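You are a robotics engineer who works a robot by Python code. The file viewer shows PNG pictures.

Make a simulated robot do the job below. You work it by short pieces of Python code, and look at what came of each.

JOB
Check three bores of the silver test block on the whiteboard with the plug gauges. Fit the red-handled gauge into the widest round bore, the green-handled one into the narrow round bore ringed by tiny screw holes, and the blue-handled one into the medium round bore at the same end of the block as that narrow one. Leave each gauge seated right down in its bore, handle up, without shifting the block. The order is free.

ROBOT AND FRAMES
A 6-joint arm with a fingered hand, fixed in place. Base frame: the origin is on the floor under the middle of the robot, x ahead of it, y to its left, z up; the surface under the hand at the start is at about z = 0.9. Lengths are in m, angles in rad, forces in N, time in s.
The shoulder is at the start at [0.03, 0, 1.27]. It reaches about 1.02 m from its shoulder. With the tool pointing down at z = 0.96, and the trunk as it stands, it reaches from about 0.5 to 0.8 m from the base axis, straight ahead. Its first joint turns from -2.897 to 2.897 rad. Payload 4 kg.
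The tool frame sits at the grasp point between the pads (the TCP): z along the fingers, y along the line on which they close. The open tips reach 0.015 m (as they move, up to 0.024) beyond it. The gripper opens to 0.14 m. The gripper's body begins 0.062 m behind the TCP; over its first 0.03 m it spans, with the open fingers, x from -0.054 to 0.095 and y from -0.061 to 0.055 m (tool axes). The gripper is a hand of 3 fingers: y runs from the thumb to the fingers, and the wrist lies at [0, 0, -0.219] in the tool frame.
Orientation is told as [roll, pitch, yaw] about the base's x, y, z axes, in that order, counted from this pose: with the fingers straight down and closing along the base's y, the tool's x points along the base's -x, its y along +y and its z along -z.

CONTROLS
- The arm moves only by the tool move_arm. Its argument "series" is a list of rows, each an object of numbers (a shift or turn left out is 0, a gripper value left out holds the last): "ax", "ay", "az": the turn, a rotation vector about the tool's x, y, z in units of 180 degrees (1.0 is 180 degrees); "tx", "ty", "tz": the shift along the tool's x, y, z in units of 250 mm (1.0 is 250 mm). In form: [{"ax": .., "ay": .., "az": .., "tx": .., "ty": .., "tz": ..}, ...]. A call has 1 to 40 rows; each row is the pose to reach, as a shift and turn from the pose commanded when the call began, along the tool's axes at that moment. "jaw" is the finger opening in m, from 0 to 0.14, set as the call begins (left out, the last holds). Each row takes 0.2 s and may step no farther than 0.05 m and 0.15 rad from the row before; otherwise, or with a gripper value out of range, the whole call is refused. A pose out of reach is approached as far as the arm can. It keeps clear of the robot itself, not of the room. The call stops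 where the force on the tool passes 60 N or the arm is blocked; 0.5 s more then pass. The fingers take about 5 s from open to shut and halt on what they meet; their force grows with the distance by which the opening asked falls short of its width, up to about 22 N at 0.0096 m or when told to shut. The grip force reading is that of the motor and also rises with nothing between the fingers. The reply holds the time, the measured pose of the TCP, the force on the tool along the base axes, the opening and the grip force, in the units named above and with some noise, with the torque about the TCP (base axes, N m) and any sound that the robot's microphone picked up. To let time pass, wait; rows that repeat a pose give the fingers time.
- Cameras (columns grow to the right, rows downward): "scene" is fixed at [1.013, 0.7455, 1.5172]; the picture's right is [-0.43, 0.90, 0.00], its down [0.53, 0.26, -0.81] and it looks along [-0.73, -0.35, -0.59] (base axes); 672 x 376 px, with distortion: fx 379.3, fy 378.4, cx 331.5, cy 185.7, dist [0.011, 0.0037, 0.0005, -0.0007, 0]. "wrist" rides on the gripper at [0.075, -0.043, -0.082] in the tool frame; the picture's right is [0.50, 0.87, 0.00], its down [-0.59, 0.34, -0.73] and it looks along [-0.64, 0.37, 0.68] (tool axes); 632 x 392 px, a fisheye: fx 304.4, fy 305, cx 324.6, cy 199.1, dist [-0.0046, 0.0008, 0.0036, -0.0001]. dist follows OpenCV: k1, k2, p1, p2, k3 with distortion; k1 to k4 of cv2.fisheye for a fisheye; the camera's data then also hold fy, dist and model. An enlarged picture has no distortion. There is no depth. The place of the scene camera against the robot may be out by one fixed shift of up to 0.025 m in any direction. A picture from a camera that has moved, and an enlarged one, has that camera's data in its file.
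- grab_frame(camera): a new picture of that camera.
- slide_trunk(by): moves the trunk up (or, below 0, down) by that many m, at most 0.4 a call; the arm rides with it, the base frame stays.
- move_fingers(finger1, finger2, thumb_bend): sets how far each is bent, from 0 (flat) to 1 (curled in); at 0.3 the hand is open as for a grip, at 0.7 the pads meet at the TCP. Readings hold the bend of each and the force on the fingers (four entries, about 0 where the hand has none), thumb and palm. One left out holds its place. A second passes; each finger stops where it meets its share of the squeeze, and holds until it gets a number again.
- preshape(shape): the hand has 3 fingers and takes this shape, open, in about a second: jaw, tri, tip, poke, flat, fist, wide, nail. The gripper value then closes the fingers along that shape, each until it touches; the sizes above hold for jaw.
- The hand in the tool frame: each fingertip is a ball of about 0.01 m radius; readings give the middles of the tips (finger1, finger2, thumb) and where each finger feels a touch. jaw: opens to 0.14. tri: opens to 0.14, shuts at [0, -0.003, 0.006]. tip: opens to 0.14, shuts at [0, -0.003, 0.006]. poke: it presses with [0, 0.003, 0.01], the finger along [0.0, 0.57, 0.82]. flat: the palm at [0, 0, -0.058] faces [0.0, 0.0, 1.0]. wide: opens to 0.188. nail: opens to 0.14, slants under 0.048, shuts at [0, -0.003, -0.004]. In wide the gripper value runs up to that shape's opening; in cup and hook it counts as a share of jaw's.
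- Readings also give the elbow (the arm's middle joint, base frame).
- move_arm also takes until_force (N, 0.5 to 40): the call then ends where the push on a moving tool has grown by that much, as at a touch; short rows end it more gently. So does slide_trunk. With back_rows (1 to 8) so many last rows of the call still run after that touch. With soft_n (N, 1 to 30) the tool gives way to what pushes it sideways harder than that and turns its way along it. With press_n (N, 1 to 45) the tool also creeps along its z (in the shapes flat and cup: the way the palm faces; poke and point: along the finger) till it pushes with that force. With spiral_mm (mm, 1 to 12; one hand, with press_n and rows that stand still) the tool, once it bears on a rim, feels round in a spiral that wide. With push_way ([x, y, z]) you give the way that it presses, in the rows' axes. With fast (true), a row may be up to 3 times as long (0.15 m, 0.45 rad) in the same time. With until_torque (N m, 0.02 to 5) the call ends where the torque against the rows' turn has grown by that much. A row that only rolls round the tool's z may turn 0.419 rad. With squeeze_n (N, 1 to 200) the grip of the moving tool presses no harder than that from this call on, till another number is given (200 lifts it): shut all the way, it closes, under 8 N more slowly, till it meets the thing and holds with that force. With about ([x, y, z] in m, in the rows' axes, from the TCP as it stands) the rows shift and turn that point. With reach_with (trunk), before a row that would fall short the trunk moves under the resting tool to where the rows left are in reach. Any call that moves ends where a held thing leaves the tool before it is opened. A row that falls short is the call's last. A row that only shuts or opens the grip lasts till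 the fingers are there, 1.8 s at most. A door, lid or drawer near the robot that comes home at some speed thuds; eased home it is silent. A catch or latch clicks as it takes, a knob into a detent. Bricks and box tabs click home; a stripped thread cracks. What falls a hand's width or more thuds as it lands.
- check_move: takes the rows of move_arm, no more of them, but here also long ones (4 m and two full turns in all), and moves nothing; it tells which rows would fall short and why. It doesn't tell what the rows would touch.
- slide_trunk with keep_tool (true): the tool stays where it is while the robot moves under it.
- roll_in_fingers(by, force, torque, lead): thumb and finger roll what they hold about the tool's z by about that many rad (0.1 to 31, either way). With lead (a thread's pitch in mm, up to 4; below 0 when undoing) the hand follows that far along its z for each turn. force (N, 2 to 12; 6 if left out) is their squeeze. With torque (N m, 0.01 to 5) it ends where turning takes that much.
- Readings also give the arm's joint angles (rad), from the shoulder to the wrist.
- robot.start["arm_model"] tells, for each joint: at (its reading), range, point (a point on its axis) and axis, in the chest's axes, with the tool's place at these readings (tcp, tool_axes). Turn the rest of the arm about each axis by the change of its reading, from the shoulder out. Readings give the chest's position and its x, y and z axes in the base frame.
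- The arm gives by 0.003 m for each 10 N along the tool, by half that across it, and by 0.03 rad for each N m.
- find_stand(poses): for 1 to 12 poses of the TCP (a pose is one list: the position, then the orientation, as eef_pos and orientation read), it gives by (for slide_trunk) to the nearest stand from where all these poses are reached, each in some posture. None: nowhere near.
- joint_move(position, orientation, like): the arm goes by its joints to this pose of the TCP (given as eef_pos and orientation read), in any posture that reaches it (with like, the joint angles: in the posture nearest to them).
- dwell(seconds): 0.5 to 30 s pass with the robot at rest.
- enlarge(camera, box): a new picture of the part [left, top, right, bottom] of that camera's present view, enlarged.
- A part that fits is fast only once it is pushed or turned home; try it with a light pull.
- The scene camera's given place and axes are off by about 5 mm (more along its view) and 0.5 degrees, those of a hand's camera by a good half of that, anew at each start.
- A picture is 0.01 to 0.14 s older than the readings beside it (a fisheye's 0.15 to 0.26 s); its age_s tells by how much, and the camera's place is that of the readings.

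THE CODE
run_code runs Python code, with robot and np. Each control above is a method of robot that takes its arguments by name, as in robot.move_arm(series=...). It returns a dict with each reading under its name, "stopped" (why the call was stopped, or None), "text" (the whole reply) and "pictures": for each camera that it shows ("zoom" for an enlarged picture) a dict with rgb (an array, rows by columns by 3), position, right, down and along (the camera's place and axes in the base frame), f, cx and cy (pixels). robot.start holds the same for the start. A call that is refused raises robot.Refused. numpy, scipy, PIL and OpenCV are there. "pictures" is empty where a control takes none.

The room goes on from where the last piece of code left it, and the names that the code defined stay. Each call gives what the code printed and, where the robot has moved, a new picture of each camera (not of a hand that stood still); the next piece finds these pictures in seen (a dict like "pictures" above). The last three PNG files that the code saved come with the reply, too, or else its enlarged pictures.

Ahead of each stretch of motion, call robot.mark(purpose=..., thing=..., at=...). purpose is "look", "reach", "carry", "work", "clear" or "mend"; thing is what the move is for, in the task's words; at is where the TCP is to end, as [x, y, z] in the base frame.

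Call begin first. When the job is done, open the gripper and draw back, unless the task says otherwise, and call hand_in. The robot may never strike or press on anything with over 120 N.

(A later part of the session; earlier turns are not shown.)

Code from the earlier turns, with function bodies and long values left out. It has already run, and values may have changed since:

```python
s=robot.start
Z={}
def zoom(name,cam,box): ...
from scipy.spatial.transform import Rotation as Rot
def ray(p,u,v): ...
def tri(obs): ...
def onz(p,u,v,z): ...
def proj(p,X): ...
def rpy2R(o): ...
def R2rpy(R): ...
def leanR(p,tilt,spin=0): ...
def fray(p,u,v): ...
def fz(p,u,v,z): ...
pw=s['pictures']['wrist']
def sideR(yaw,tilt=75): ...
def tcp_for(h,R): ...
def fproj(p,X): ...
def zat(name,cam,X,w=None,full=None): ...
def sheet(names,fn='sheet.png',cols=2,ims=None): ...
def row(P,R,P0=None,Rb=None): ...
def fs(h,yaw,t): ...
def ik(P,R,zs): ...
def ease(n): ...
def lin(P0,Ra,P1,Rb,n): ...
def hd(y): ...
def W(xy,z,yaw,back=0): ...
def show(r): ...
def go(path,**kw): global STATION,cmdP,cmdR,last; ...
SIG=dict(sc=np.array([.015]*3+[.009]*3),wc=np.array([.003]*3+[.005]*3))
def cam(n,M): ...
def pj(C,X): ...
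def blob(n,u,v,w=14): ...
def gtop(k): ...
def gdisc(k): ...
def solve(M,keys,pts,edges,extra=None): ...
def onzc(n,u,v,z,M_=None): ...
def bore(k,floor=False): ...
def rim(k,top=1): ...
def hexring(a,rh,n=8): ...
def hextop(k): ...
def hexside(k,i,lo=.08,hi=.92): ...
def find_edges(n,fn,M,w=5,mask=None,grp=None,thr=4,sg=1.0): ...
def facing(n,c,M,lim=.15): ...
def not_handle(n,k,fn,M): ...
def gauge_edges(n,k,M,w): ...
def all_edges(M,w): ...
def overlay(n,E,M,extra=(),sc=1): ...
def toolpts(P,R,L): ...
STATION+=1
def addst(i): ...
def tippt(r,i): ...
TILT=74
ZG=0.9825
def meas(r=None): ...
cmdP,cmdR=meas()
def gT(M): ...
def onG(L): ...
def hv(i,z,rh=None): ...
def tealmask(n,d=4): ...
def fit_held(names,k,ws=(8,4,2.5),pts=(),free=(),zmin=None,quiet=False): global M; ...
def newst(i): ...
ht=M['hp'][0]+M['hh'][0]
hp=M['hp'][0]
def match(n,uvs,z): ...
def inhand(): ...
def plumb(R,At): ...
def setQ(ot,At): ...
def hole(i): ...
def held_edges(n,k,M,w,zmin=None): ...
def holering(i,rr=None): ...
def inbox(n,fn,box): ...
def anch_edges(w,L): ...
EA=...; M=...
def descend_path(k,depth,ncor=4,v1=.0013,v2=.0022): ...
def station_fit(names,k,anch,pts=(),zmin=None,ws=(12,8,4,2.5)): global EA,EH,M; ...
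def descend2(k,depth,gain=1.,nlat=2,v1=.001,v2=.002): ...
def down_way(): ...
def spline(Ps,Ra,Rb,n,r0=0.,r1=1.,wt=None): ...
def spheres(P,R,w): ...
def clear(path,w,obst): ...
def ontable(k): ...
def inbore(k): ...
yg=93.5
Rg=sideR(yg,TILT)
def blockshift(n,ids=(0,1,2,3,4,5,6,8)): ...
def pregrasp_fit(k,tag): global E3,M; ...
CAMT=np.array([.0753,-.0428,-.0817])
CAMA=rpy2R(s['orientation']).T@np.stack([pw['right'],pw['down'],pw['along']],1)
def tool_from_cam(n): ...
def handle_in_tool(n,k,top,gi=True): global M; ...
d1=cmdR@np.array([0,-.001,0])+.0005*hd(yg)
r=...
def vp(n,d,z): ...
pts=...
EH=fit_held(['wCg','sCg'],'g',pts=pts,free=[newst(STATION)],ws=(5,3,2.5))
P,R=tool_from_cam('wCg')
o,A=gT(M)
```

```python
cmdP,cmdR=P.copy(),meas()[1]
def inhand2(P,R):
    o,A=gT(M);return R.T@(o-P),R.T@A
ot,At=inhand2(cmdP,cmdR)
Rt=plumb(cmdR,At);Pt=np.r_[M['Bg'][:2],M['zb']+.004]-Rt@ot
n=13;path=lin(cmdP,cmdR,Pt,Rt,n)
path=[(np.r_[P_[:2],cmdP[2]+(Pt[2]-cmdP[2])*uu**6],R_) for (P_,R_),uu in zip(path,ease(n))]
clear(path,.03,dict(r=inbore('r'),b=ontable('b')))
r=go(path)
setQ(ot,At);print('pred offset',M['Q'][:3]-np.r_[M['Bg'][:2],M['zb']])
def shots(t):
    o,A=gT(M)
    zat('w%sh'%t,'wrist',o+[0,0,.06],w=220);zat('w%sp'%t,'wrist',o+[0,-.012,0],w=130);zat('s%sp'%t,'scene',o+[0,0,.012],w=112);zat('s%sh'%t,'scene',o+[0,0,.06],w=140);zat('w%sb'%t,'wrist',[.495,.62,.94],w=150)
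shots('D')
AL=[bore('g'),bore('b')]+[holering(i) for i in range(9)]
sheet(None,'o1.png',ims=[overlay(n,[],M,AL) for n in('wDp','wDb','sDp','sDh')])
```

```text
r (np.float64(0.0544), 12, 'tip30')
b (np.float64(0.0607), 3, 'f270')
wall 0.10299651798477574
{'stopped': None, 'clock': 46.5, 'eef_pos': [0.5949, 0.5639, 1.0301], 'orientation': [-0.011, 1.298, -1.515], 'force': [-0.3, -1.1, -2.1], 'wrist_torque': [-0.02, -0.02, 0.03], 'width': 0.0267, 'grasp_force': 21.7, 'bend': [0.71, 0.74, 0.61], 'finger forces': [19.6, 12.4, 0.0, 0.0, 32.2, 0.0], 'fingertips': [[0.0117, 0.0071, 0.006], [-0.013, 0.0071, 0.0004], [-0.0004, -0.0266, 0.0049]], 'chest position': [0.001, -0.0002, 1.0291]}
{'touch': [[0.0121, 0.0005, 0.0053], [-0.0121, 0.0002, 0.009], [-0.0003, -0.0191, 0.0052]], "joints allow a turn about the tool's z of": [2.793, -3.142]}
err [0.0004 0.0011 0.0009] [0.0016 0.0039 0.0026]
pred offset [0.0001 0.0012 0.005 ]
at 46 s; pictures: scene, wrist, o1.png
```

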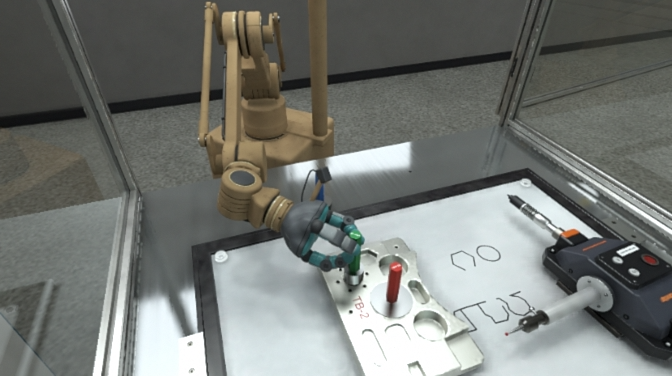

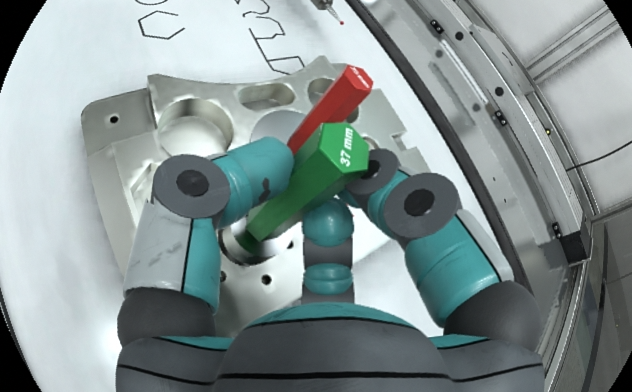

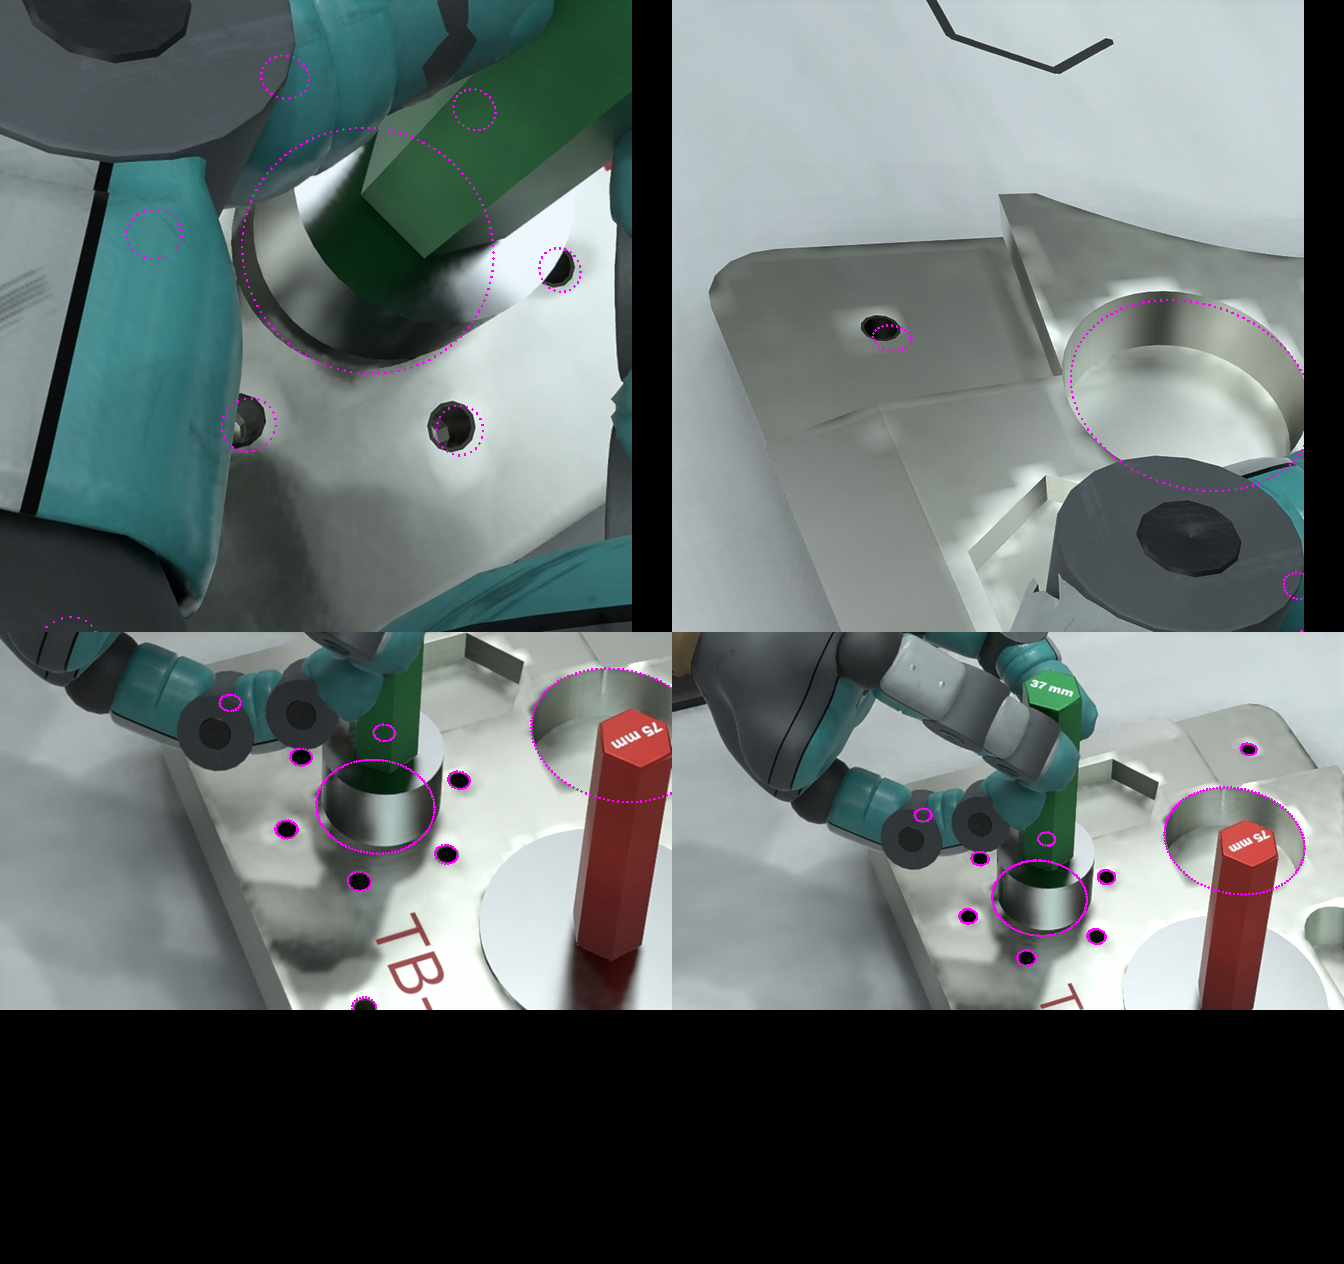

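```python
def station_fit2(t,k,anch,pts,prev,zmin=None,ws=(8,4,2.5)):
    # anchor the wrist camera on the block, then seed the gauge from its last pose in that camera
    global M,EH,EA
    st=newst(STATION);SIG[st]=np.array([.0015]*3+[.0015]*3)
    if pts:M,_,_=solve(M,[st],list(pts),[])
    for w in ((5,2.5) if pts else (14,8,4,2.5)):
        EA=anch_edges(w,anch);M,_,_=solve(M,[st],[],EA)
    C=cam('w%sh'%t,M);o=C[0]+C[1]@prev[0];A=C[1]@prev[1];v=np.cross([0,0,1],A[:,2]);S_=Rot.from_rotvec(-v).as_matrix()@A
    M['Q']=np.r_[o,v[:2],np.arctan2(S_[1,0],S_[0,0])]
    names=[a+t+b for a in 'ws' for b in 'hp']
    for w in ws:
        EH=[e for n in names for e in held_edges(n,k,M,w,zmin)];M,sd,_=solve(M,['Q',st],[],EA+EH)
    print('offset mm',1e3*(M['Q'][:3]+[0,0,.0007]-np.r_[M['B'+k][:2],M['zb']]),'tilt',np.degrees(M['Q'][3:5]),'sd',1e3*sd['Q'][:3],st,M[st])
    sheet(None,'o1.png',ims=[overlay(n,EH+EA,M) for n in names])
def incam(n):
    C=cam(n,M);o,A=gT(M);return C[1].T@(o-C[0]),C[1].T@A
# gauge pose in the wrist camera, from the measurement after the lift
Aw=CAMA@Rot.from_rotvec(M['wc'][3:]).as_matrix();ow=CAMT+CAMA@M['wc'][:3]
prev=(Aw.T@(ot-ow),Aw.T@At)
an=[('wDb',bore('b'),(0,0,632,440)),('wDb',holering(7),None),('wDp',holering(6),None),('wDp',holering(1),(243,0,632,632))]
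station_fit2('D','g',an,[('wDp',hole(6),np.array([451,426.]),1),('wDb',hole(7),np.array([208.5,328]),1)],prev)
```

```text
offset mm [0.9222 1.7856 4.8688] tilt [0.204  0.3083] sd [0.0636 0.0536 0.0862] st15 [-0.0004 -0.0001  0.0037 -0.0024  0.0012 -0.0048]
at 46 s; pictures: o1.png
```

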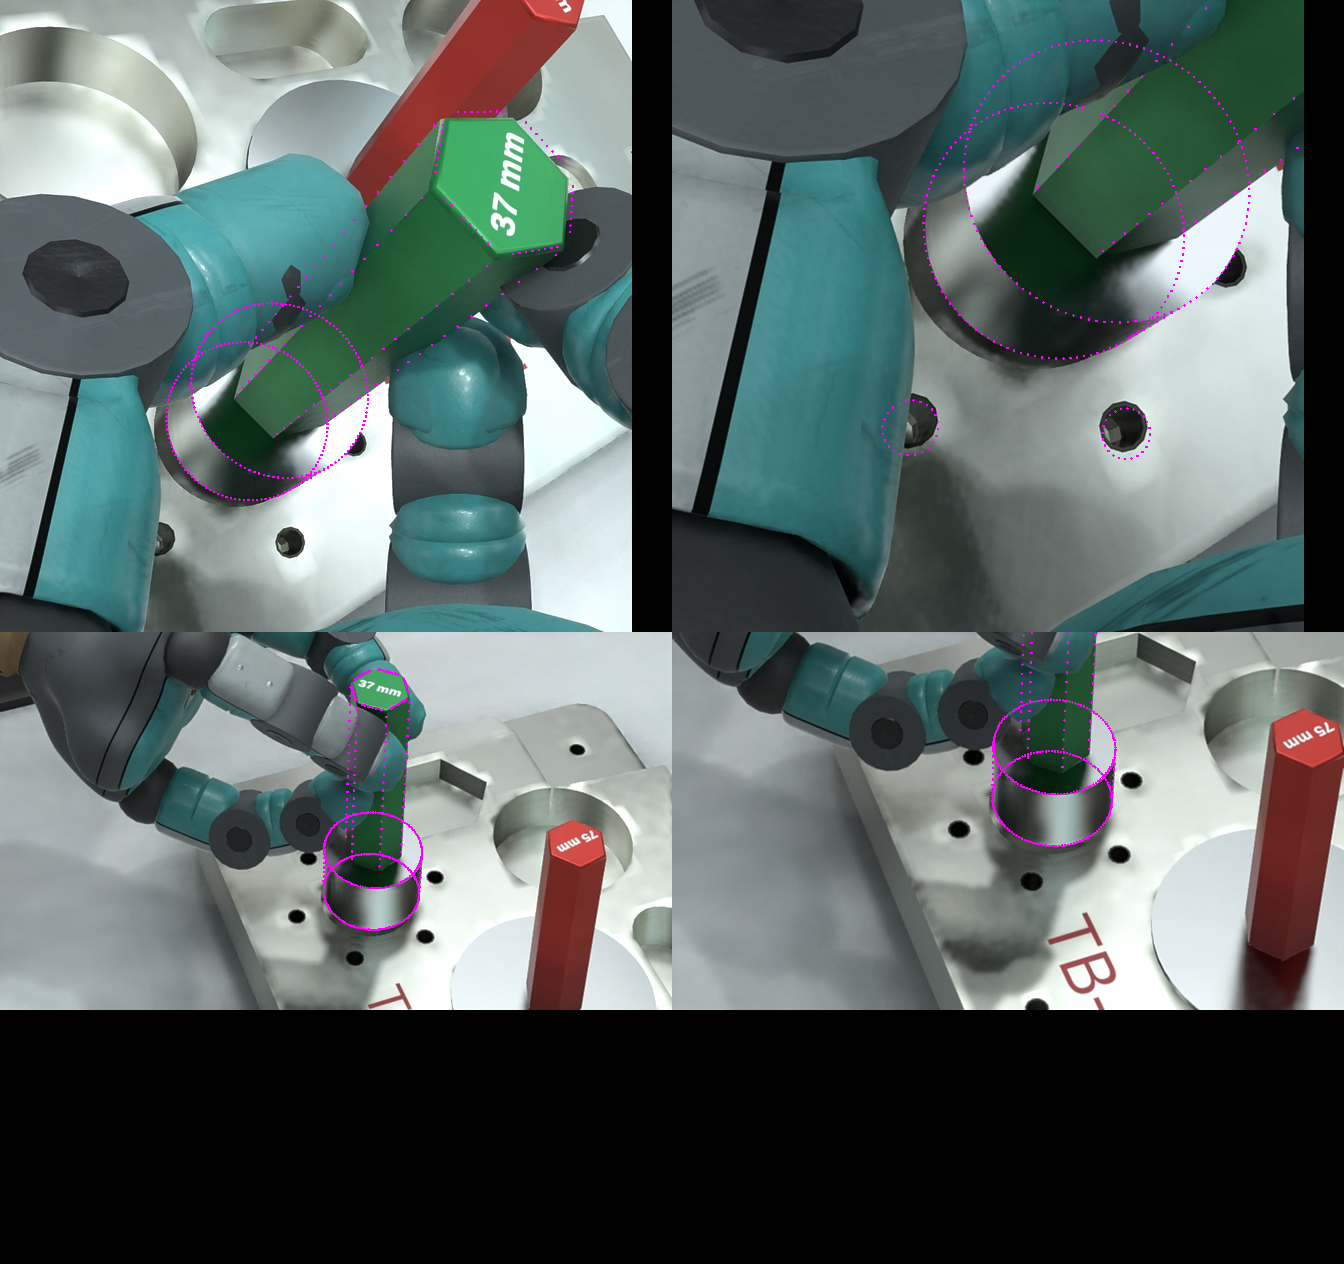

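```python
def station_fit2(t,k,anch,pts,prev,zmin=None,ws=(8,5,3,2.5)):
    global M,EH,EA
    st=newst(Z['w%sh'%t]['st']);SIG[st]=np.array([.002]*3+[.003]*3)
    if pts:M,_,_=solve(M,[st],list(pts),[])
    for w in ((5,3,2.5) if pts else (14,8,4,2.5)):
        EA=anch_edges(w,anch);M,_,_=solve(M,[st],list(pts),EA)
    print('anchored',M[st])
    C=cam('w%sh'%t,M);o=C[0]+C[1]@prev[0];A=C[1]@prev[1];v=np.cross([0,0,1],A[:,2]);S_=Rot.from_rotvec(-v).as_matrix()@A
    M['Q']=np.r_[o,v[:2],np.arctan2(S_[1,0],S_[0,0])]
    names=[a+t+b for a in 'ws' for b in 'hp']
    def rep(tag,sd):print(tag,'offset mm',1e3*(M['Q'][:3]+[0,0,.0007]-np.r_[M['B'+k][:2],M['zb']]),'tilt',np.degrees(M['Q'][3:5]),'sd',1e3*sd['Q'][:3])
    for w in ws:
        EH=[e for n in names[:2] for e in held_edges(n,k,M,w,zmin)];M,sd,_=solve(M,['Q'],[],EH)
    rep('wrist only',sd)
    for w in ws[1:]:
        EH=[e for n in names for e in held_edges(n,k,M,w,zmin)];M,sd,_=solve(M,['Q',st],list(pts),EA+EH)
    rep('both',sd);print(M[st])
    sheet(None,'o1.png',ims=[overlay(n,EH+EA,M) for n in names[:2]+['w%sb'%t,names[3]]])
an=[('wDb',bore('b'),(0,0,632,440)),('wDb',holering(7),None),('wDp',holering(6),None),('wDp',holering(1),(243,0,632,632)),('wDp',bore('g'),(245,290,400,632))]
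station_fit2('D','g',an,[('wDp',hole(6),np.array([451,426.]),.5),('wDp',hole(1),np.array([238.5,420.5]),.7),('wDp',hole(5),np.array([553,266.5]),1),('wDb',hole(7),np.array([208.5,328]),.5)],prev)
```

```text
anchored [ 0.0002  0.0002  0.0021 -0.0043  0.0027 -0.0033]
wrist only offset mm [1.6634 1.0079 4.575 ] tilt [0.0306 0.2543] sd [0.0443 0.0396 0.1915]
both offset mm [1.4752 0.9619 5.1045] tilt [-0.5887 -0.0211] sd [0.0398 0.0462 0.073 ]
[ 0.     -0.0019  0.0014 -0.0136  0.004  -0.0062]
at 46 s; pictures: o1.png
```

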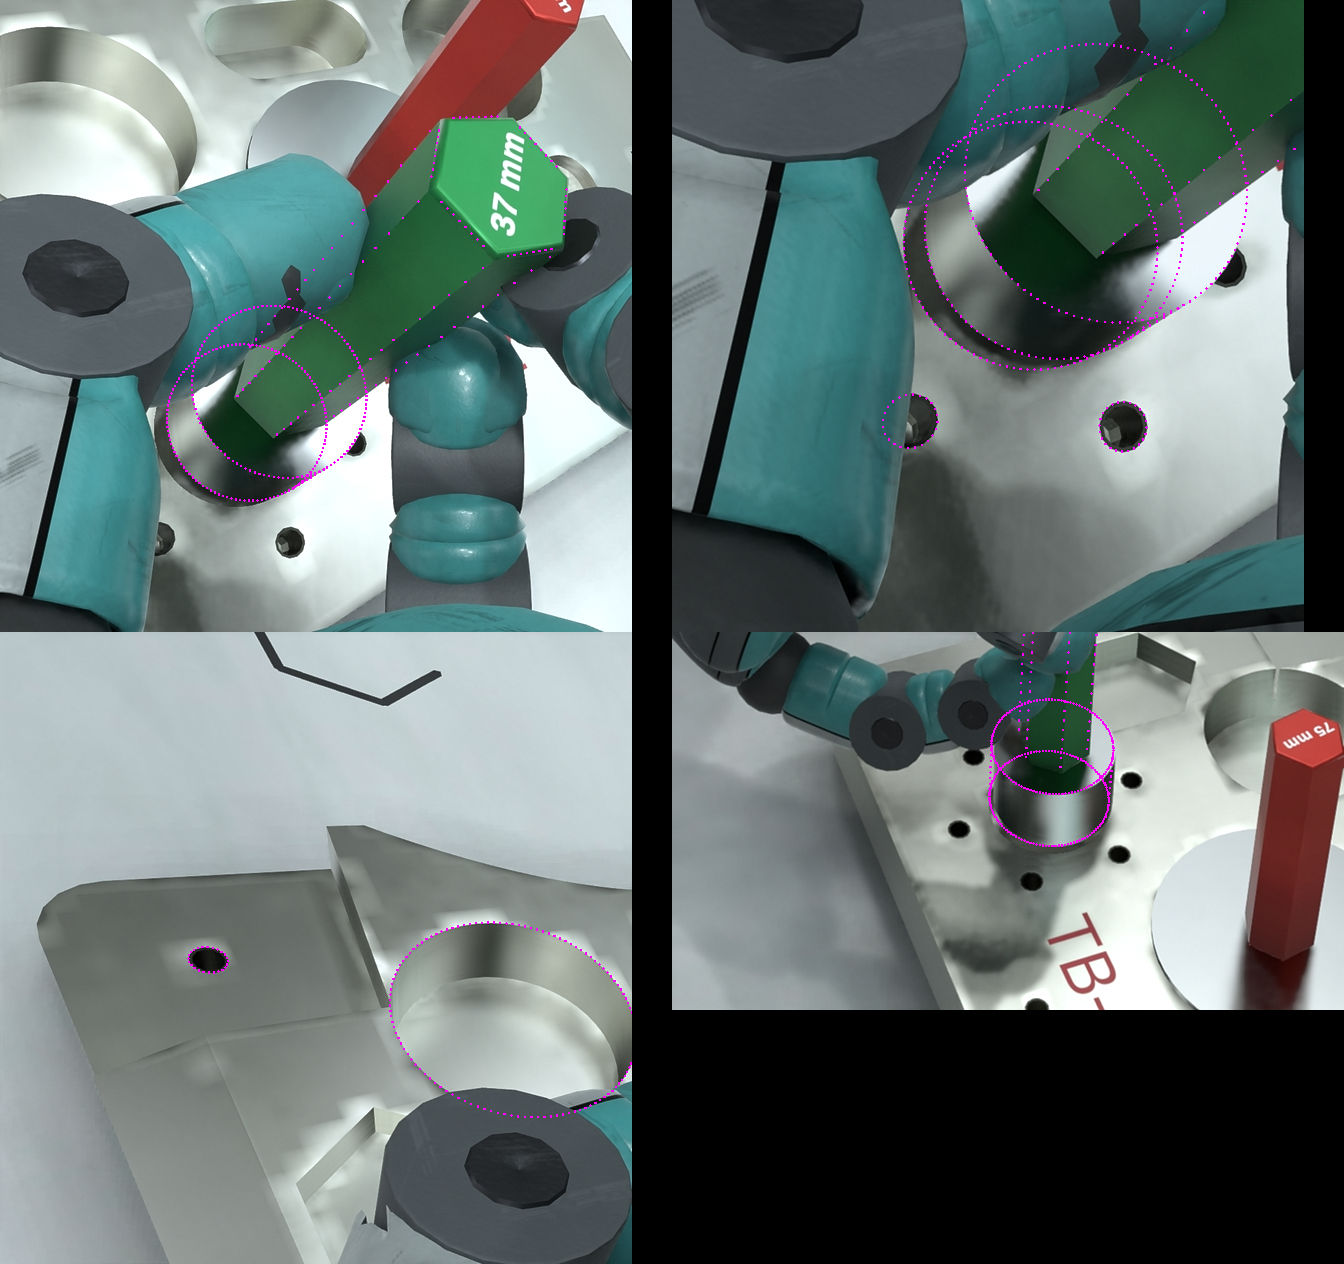

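```python
prev=incam('wDh');STATION+=1
shots('E')
print(Z['wDp']['position'],Z['wEp']['position'],Z['wDp']['age_s'],Z['wEp']['age_s'],[(Z[n]['cx'],Z[n]['cy']) for n in('wDp','wEp','wDb','wEb','sDp','sEp')])
sheet(None,'o1.png',ims=[overlay(n,[],M,AL) for n in('wEp','wEb','sEp','sEh')])
```

```text
[0.5562 0.5026 1.1254] [0.5562 0.5026 1.1254] 0.253 0.253 [(707.0, 70.9), (698.6, 65.7), (883.2, 582.0), (883.2, 582.0), (248.9, -379.6), (255.2, -379.6)]
at 46 s; pictures: o1.png
```

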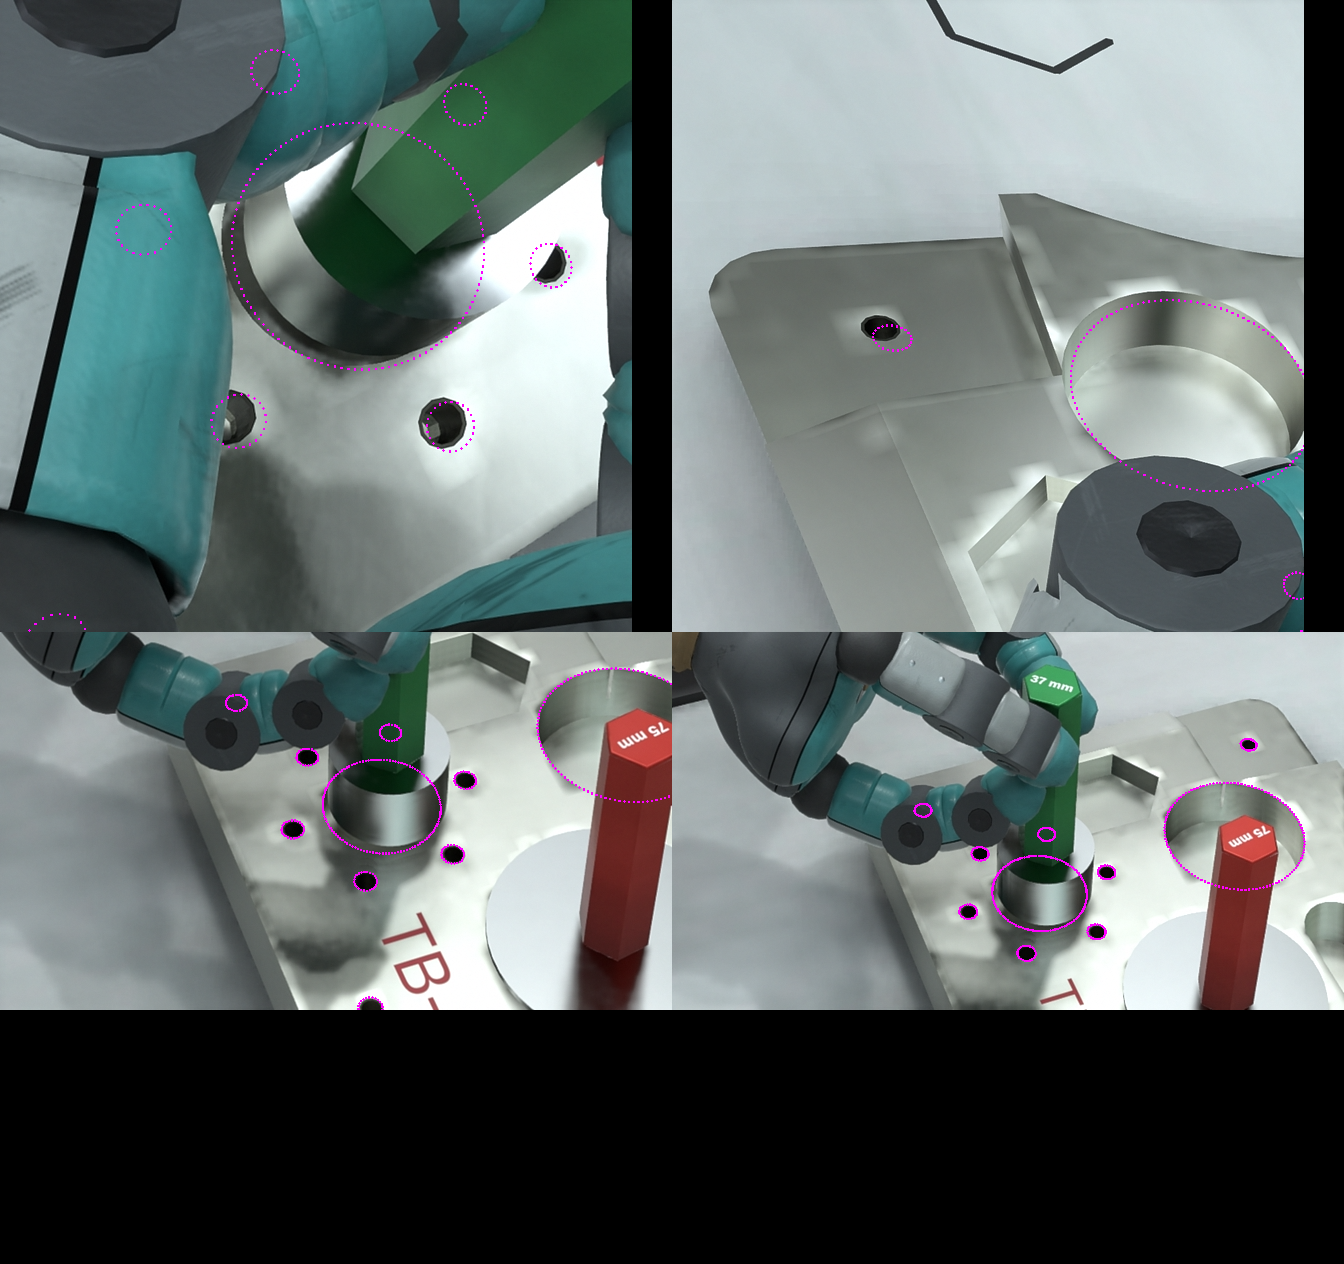

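```python
M['Q'][:5]=np.r_[M['Bg'][:2]+[.0010,.0014],M['zb']+.0042,np.radians([.15,.25])]
o,A=gT(M);P,R=meas();lever=P-o;path=[]
zs=[.0008,.0018,.0028,.0038,.0046,.0054,.0062,.007,.008,.009,.010,.011,.012,.013,.014,.015]
for i,z in enumerate(zs):
    u=min(1,(i+1)/2);dR=Rot.from_rotvec(-u*np.r_[M['Q'][3:5],0]).as_matrix()
    path.append((cmdP+np.r_[u*(M['Bg'][:2]-o[:2]),-z]+dR@lever-lever,dR@cmdR))
robot.mark(purpose='work',thing='green-handled gauge into the narrow round bore',at=[float(x) for x in path[-3][0]])
r=go(path,until_force=4)
setQ(ot,At);print('pred offset',M['Q'][:3]-np.r_[M['Bg'][:2],M['zb']])
shots('F')
def ganch(t):
    n='w%sp'%t;u1=pj(cam(n,M),hole(1)(M))[0]
    return [('w%sb'%t,bore('b'),(0,0,632,420)),('w%sb'%t,holering(7),None),(n,holering(6),None),(n,holering(1),(u1[0],0,632,632))]
station_fit2('F','g',ganch('F'),[],prev,zmin=M['zb'][0])
```

```text
{'stopped': "stopped in row 9: the force on the tool changed by as much as was asked; the commanded pose now lies on the row's line, as far along as the tool got", 'clock': 48.8, 'eef_pos': [0.5944, 0.5629, 1.0235], 'orientation': [0.0, 1.293, -1.504], 'force': [-2.6, 0.0, -2.2], 'wrist_torque': [-0.09, 0.14, 0.01], 'width': 0.0264, 'grasp_force': 21.7, 'bend': [0.71, 0.74, 0.61], 'finger forces': [21.2, 9.3, 0.0, 0.0, 32.5, 0.1], 'fingertips': [[0.0117, 0.0071, 0.006], [-0.013, 0.0071, 0.0004], [-0.0004, -0.0266, 0.0049]], 'chest position': [0.0009, -0.0002, 1.0291]}
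{'touch': [[0.0116, 0.0007, 0.0046], [-0.0114, -0.0002, 0.0076], [-0.0002, -0.0187, 0.0056]], "joints allow a turn about the tool's z of": [2.793, -3.142], 'stopped in row 9': "the force on the tool changed by as much as was asked; the commanded pose now lies on the row's line, as far along as the tool got"}
err [0.0013 0.0013 0.0093] [-0.0006  0.005   0.003 ]
pred offset [-0.0001 -0.0002 -0.0017]
anchored [-0.0003 -0.0003  0.001  -0.0003  0.0017  0.0019]
wrist only offset mm [-0.0494  0.058  -0.913 ] tilt [0.431  0.7686] sd [0.0464 0.0433 0.211 ]
both offset mm [ 0.0039  0.0633 -1.1964] tilt [0.24   0.7501] sd [0.0444 0.0553 0.0681]
[-0.0003 -0.0004  0.001  -0.0007  0.0017  0.0017]
at 49 s; pictures: scene, wrist, o1.png
```

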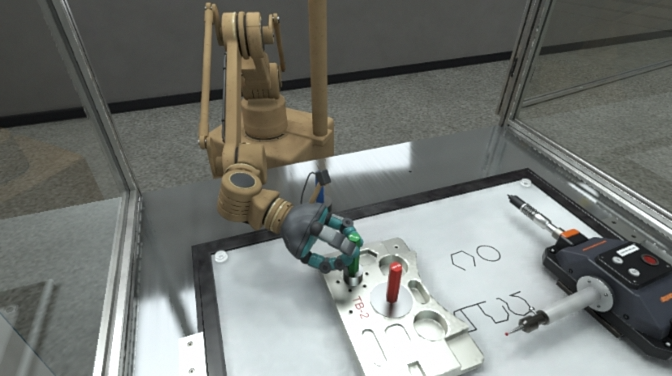

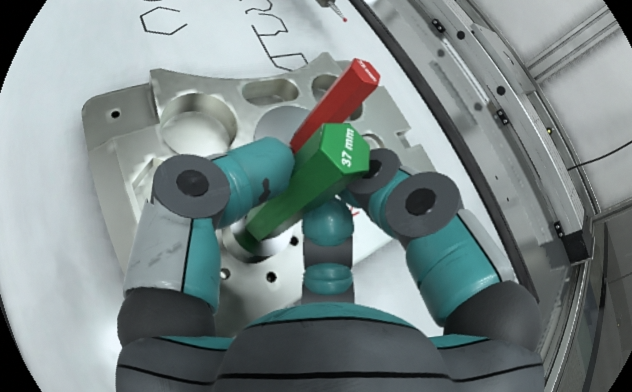

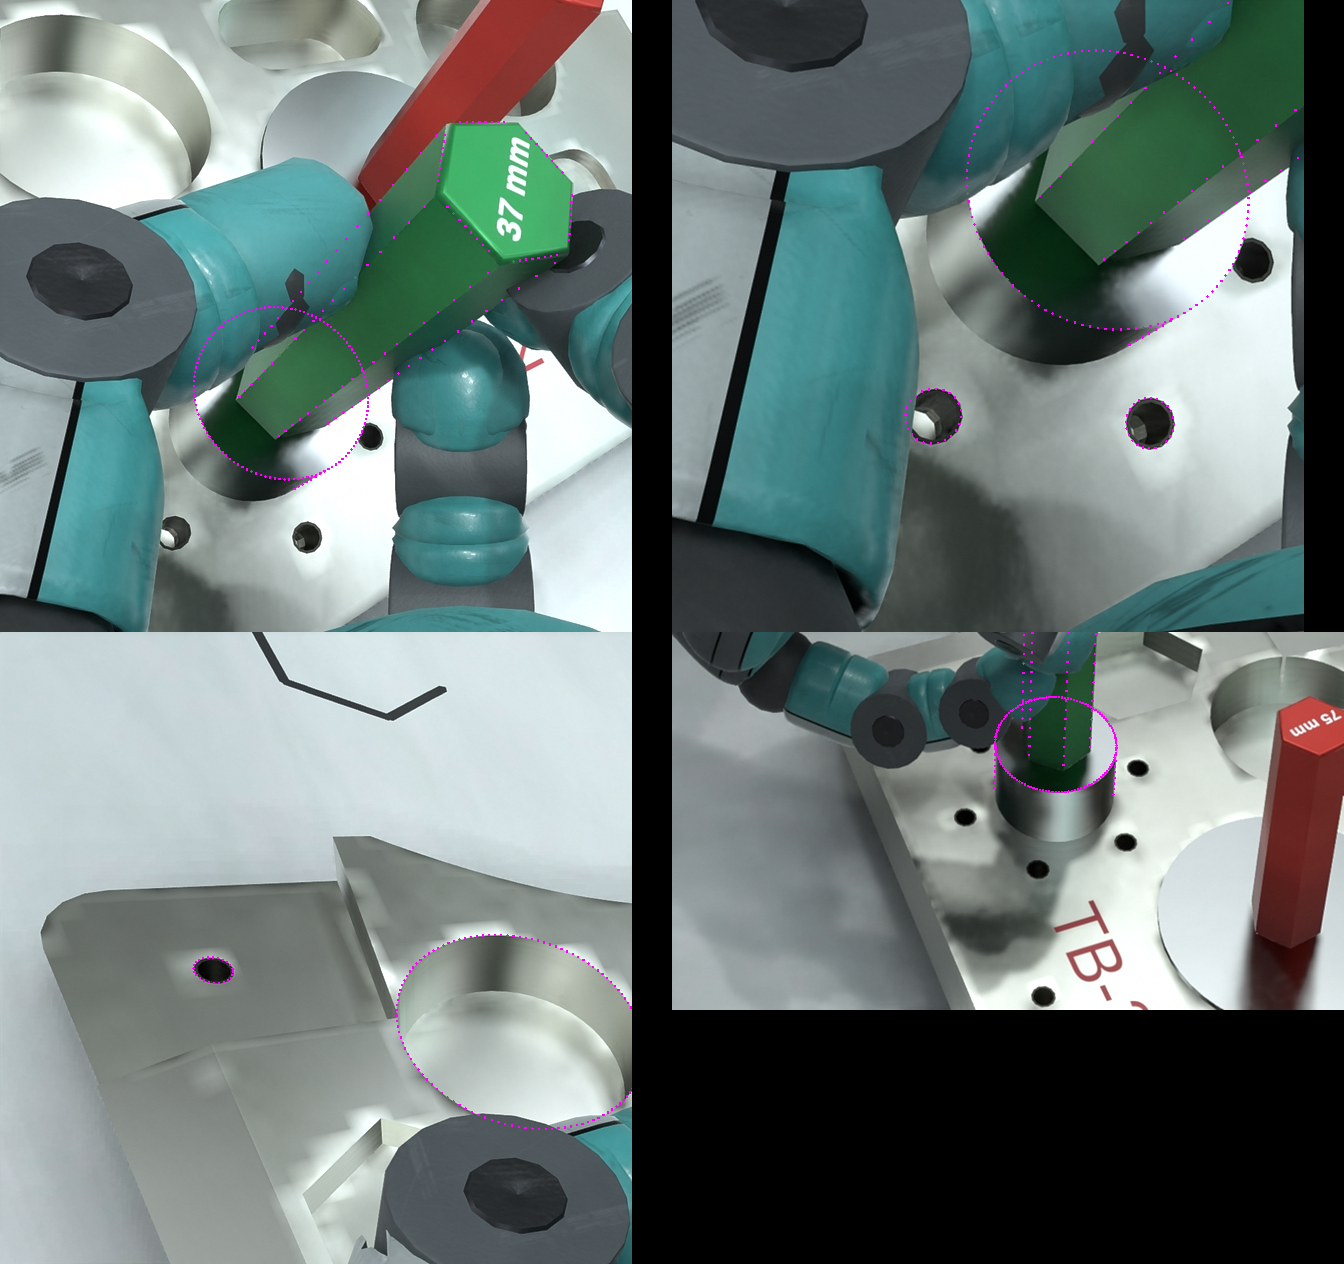

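```python
prev=incam('wFh');path=[]
for i,z in enumerate([0,.0006,.0014,.0024,.0034,.0044,.0054,.0064,.0074,.0084,.0094,.0104]):
    u=min(1,(i+1)/2);path.append((cmdP+[-.0012*u,.0003*u,-z],Rot.from_rotvec([-.001*u,-.004*u,0]).as_matrix()@cmdR))
r=go(path,until_force=8)
setQ(ot,At);print('pred offset',M['Q'][:3]-np.r_[M['Bg'][:2],M['zb']])
shots('G')
station_fit2('G','g',ganch('G'),[],prev,zmin=M['zb'][0]);blockshift('sGp',(3,4,5,6,8))
```

```text
{'stopped': "stopped in row 12: the force on the tool changed by as much as was asked; the commanded pose now lies on the row's line, as far along as the tool got", 'clock': 51.9, 'eef_pos': [0.5921, 0.5617, 1.0182], 'orientation': [0.033, 1.298, -1.475], 'force': [-0.3, 0.1, -0.5], 'wrist_torque': [-0.02, 0.04, 0.02], 'width': 0.0269, 'grasp_force': 21.7, 'bend': [0.71, 0.74, 0.61], 'finger forces': [20.2, 11.3, 0.0, 0.0, 32.3, 0.1], 'fingertips': [[0.0117, 0.0071, 0.006], [-0.013, 0.0071, 0.0004], [-0.0004, -0.0266, 0.0049]], 'chest position': [0.0009, -0.0003, 1.029]}
{'touch': [[0.0112, -0.0001, 0.0047], [-0.0121, -0.0004, 0.0092], [0.0, -0.0192, 0.0049]], "joints allow a turn about the tool's z of": [2.793, -3.142], 'stopped in row 12': "the force on the tool changed by as much as was asked; the commanded pose now lies on the row's line, as far along as the tool got"}
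err [-0.0011 -0.0015  0.0051] [ 0.0067 -0.0045 -0.0027]
pred offset [-0.0017 -0.0009 -0.007 ]
anchored [-0.0004  0.0003 -0.0002 -0.0003  0.0011  0.0023]
wrist only offset mm [-0.0486  0.0008 -7.4656] tilt [ 0.2506 -0.0893] sd [0.0515 0.048  0.21  ]
both offset mm [ 0.0245  0.0628 -7.6879] tilt [ 0.2236 -0.1562] sd [0.0467 0.0605 0.064 ]
[-0.0004  0.0003 -0.0001 -0.      0.0013  0.0022]
3 [ 0.2 -0.3]; 4 [ 0.2 -0.2]; 5 [-0.3 -0.3]; 6 [ 0.1 -0.4]; 8 [0.3 0.4];
at 52 s; pictures: scene, wrist, o1.png
```

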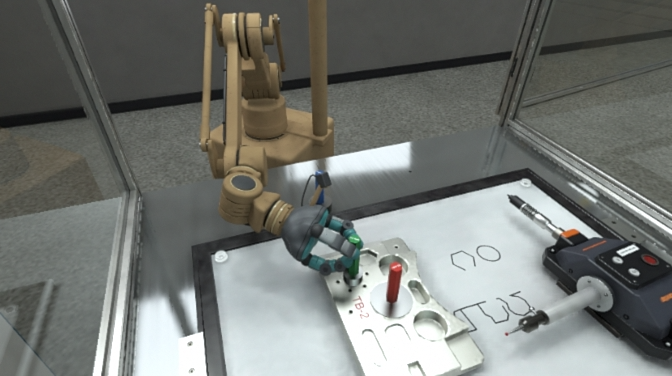

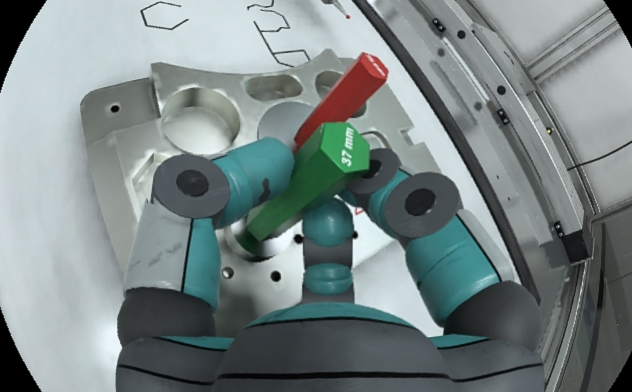

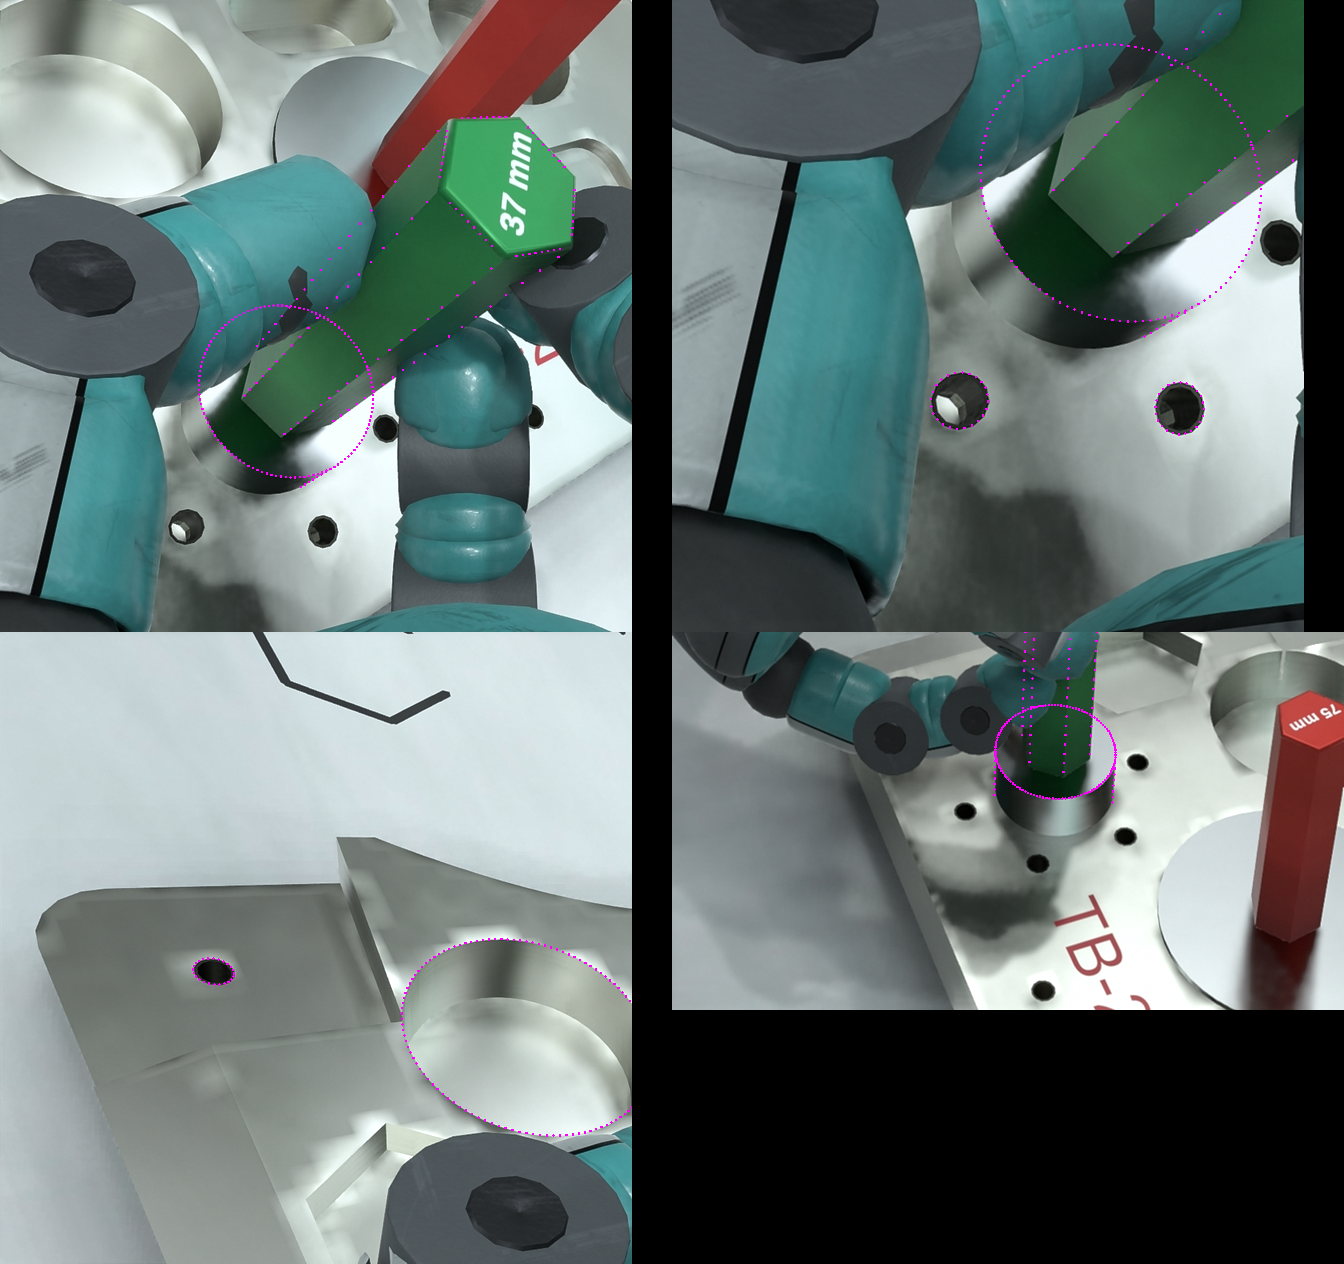

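```python
P0=cmdP.copy();Pe=P0+[.002,-.055,.025]
robot.mark(purpose='clear',thing='green-handled gauge',at=[float(x) for x in Pe])
r=go([(cmdP,cmdR)],jaw=0.056)
if r['width']>.05 and r['stopped'] is None:
    r=go(lin(P0,cmdR,Pe,cmdR,5))
zat('sHg','scene',[.59,.59,.975],w=130);blockshift('sHg',(3,4,5,6,8))
# blue hexagon from the close wrist view taken at the green gauge
N=dict(M)
for w in (8,4,2.5):
    Eb=[e for e in gauge_edges('wBb','b',N,w)+[find_edges('wBb',hexside('b',i),N,min(w,4),grp=16,thr=2) for i in (4,5)] if len(e[2])]
    N,_,_=solve(N,['Gb'],[],Eb)
print(N['Gb'][:2],np.degrees(N['Gb'][2]),M['Gb'][:2],np.degrees(M['Gb'][2]))
yb=85.3;Rb_=sideR(yb,TILT);Pg=tcp_for([*M['Gb'][:2],ZG+.001],Rb_)
pathB=spline([cmdP,[.505,.385,1.035],[.43,.345,1.005],Pg-.028*hd(yb)+[.002,0,.004],Pg],cmdR,Rb_,19,0,.7,wt=[1,1,1.2,1.5])
clear(pathB,.056,dict(r=inbore('r'),g=inbore('g'),b=ontable('b')))
print(robot.check_move(series=[row(*p) for p in pathB])['text'])
```

```text
{'stopped': None, 'clock': 53.4, 'eef_pos': [0.5923, 0.5621, 1.0168], 'orientation': [0.033, 1.297, -1.473], 'force': [-0.4, 0.7, 0.1], 'wrist_torque': [0.0, 0.02, 0.02], 'width': 0.0574, 'grasp_force': 0.0, 'bend': [0.54, 0.55, 0.54], 'finger forces': [0.2, 0.0, 0.0, 0.0, 0.0, 0.0], 'fingertips': [[0.0341, 0.0201, 0.0048], [-0.0321, 0.0189, 0.0048], [-0.0001, -0.0391, 0.0065]], 'chest position': [0.0009, -0.0004, 1.0291]}
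{'mean force': [0.11, 0.13, -0.39], "joints allow a turn about the tool's z of": [2.793, -3.142]}
err [ 0.0002  0.0004 -0.0014] [-0.001  -0.0001  0.002 ]
{'stopped': None, 'clock': 54.9, 'eef_pos': [0.5938, 0.5081, 1.0424], 'orientation': [0.033, 1.297, -1.473], 'force': [-0.1, 0.4, -0.9], 'wrist_torque': [-0.01, 0.0, -0.05], 'width': 0.0557, 'grasp_force': 0.1, 'bend': [0.54, 0.55, 0.54], 'finger forces': [0.1, 0.0, 0.0, 0.1, 0.0, 0.1], 'fingertips': [[0.0344, 0.0193, 0.0062], [-0.0328, 0.0194, 0.0045], [0.0008, -0.0385, 0.0056]], 'chest position': [0.0009, -0.0003, 1.0291]}
{"joints allow a turn about the tool's z of": [2.793, -2.967]}
err [-0.0003  0.0014 -0.0008] [-0.001  -0.0001  0.002 ]
3 [ 0.1 -0.3]; 4 [ 0.2 -0.3]; 5 [-0.2 -0.3]; 6 [ 0.  -0.4]; 8 [0.2 0.1]; 
[0.3888 0.3984] 24.272845915147517 [0.3889 0.399 ] 25.18580634084095
r (np.float64(0.1241), 0, 'tip30')
g (np.float64(0.0476), 0, 'tip30')
b (np.float64(0.0056), 17, 'tip30')
wall 0.1233131288353903
every row is in reach
fingertips at the last pose, as now bent (base frame): [[0.415, 0.407, 1.016], [0.413, 0.388, 0.952], [0.357, 0.402, 0.983]]
at 55 s; pictures: scene, wrist, 331_zoom.png
```

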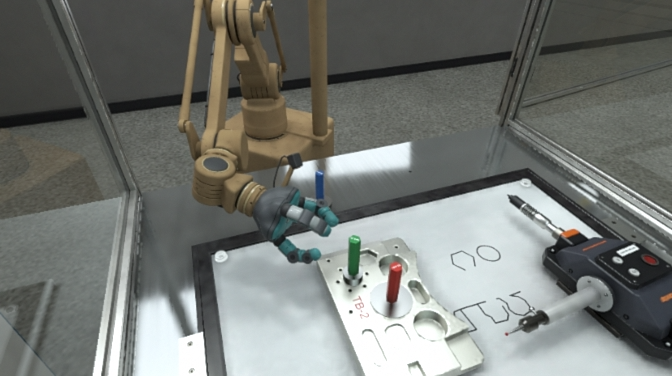

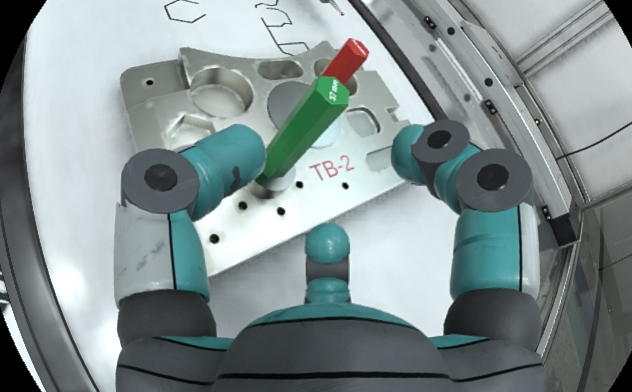

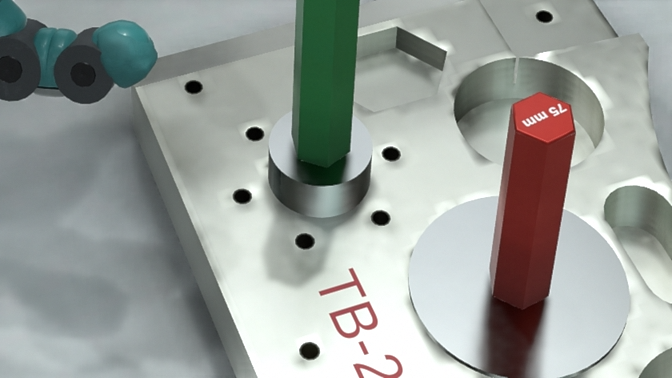

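```python
yb=84.6;Rb_=sideR(yb,TILT);Pg=tcp_for([*M['Gb'][:2],ZG+.0015],Rb_)
pathB=spline([cmdP,[.505,.385,1.035],[.43,.345,1.005],Pg-.028*hd(yb)+[.002,0,.004],Pg],cmdR,Rb_,17,0,.7,wt=[1,1,1.2,1.5])
robot.mark(purpose='reach',thing='blue-handled gauge',at=[float(x) for x in Pg])
r=go(pathB)
pregrasp_fit('b','Ib')
for yw in (30,40,50,60):
    R_=sideR(yw,TILT);pp=[(tcp_for([*M['Bb'][:2],z],R_),R_) for z in(1.05,1.002)]
    print(yw,ik(*pp[0],1.03),ik(*pp[1],1.03));clear(pp,.05,dict(r=inbore('r'),g=inbore('g')))
```

```text
{'stopped': None, 'clock': 58.7, 'eef_pos': [0.3959, 0.3943, 0.9865], 'orientation': [0.007, 1.293, -1.664], 'force': [-0.1, 0.4, -0.5], 'wrist_torque': [-0.01, 0.02, -0.04], 'width': 0.0557, 'grasp_force': 0.1, 'bend': [0.54, 0.55, 0.54], 'finger forces': [0.0, 0.0, 0.0, 0.1, 0.0, 0.0], 'fingertips': [[0.0344, 0.0193, 0.0062], [-0.0328, 0.0194, 0.0045], [0.0008, -0.0385, 0.0056]], 'chest position': [0.0006, -0.0005, 1.0291]}
{"joints allow a turn about the tool's z of": [2.793, -3.142]}
err [0.0013 0.0017 0.0008] [ 0.0013 -0.0021 -0.0057]
[[480.0125 204.109 ]
 [269.7025 392.0347]]
30 {'w': array([0.339, 0.513, 1.112]), 'az': np.float64(58.9), 'd': np.float64(0.506), 'q2': np.float64(0.68), 'q4': np.float64(2.21), 'q5': np.float64(-1.04), 'q6': np.float64(0.57)} {'w': array([0.339, 0.513, 1.064]), 'az': np.float64(58.9), 'd': np.float64(0.5), 'q2': np.float64(0.77), 'q4': np.float64(2.32), 'q5': np.float64(-1.04), 'q6': np.float64(0.57)}
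r (np.float64(0.0441), 1, 'tip150')
g (np.float64(0.0325), 1, 'f30')
wall 0.4509774565428621
40 {'w': array([0.362, 0.483, 1.112]), 'az': np.float64(55.5), 'd': np.float64(0.493), 'q2': np.float64(0.65), 'q4': np.float64(2.23), 'q5': np.float64(-0.75), 'q6': np.float64(0.39)} {'w': array([0.362, 0.483, 1.064]), 'az': np.float64(55.5), 'd': np.float64(0.487), 'q2': np.float64(0.74), 'q4': np.float64(2.34), 'q5': np.float64(-0.75), 'q6': np.float64(0.39)}
r (np.float64(0.0405), 1, 'tip150')
g (np.float64(0.0306), 1, 'f150')
wall 0.42798398144189875
50 {'w': array([0.389, 0.457, 1.112]), 'az': np.float64(51.8), 'd': np.float64(0.488), 'q2': np.float64(0.64), 'q4': np.float64(2.24), 'q5': np.float64(-0.11), 'q6': np.float64(0.28)} {'w': array([0.389, 0.457, 1.064]), 'az': np.float64(51.8), 'd': np.float64(0.483), 'q2': np.float64(0.73), 'q4': np.float64(2.35), 'q5': np.float64(-0.11), 'q6': np.float64(0.28)}
r (np.float64(0.0369), 1, 'tip150')
g (np.float64(0.0255), 1, 'f150')
wall 0.3966288331829847
60 {'w': array([0.421, 0.436, 1.112]), 'az': np.float64(48.1), 'd': np.float64(0.493), 'q2': np.float64(0.65), 'q4': np.float64(2.23), 'q5': np.float64(0.62), 'q6': np.float64(0.35)} {'w': array([0.421, 0.436, 1.064]), 'az': np.float64(48.1), 'd': np.float64(0.487), 'q2': np.float64(0.74), 'q4': np.float64(2.34), 'q5': np.float64(0.62), 'q6': np.float64(0.35)}
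r (np.float64(0.0335), 1, 'tip150')
g (np.float64(0.0202), 1, 'f150')
wall 0.3660910950649212
at 59 s; pictures: scene, wrist, o1.png
```

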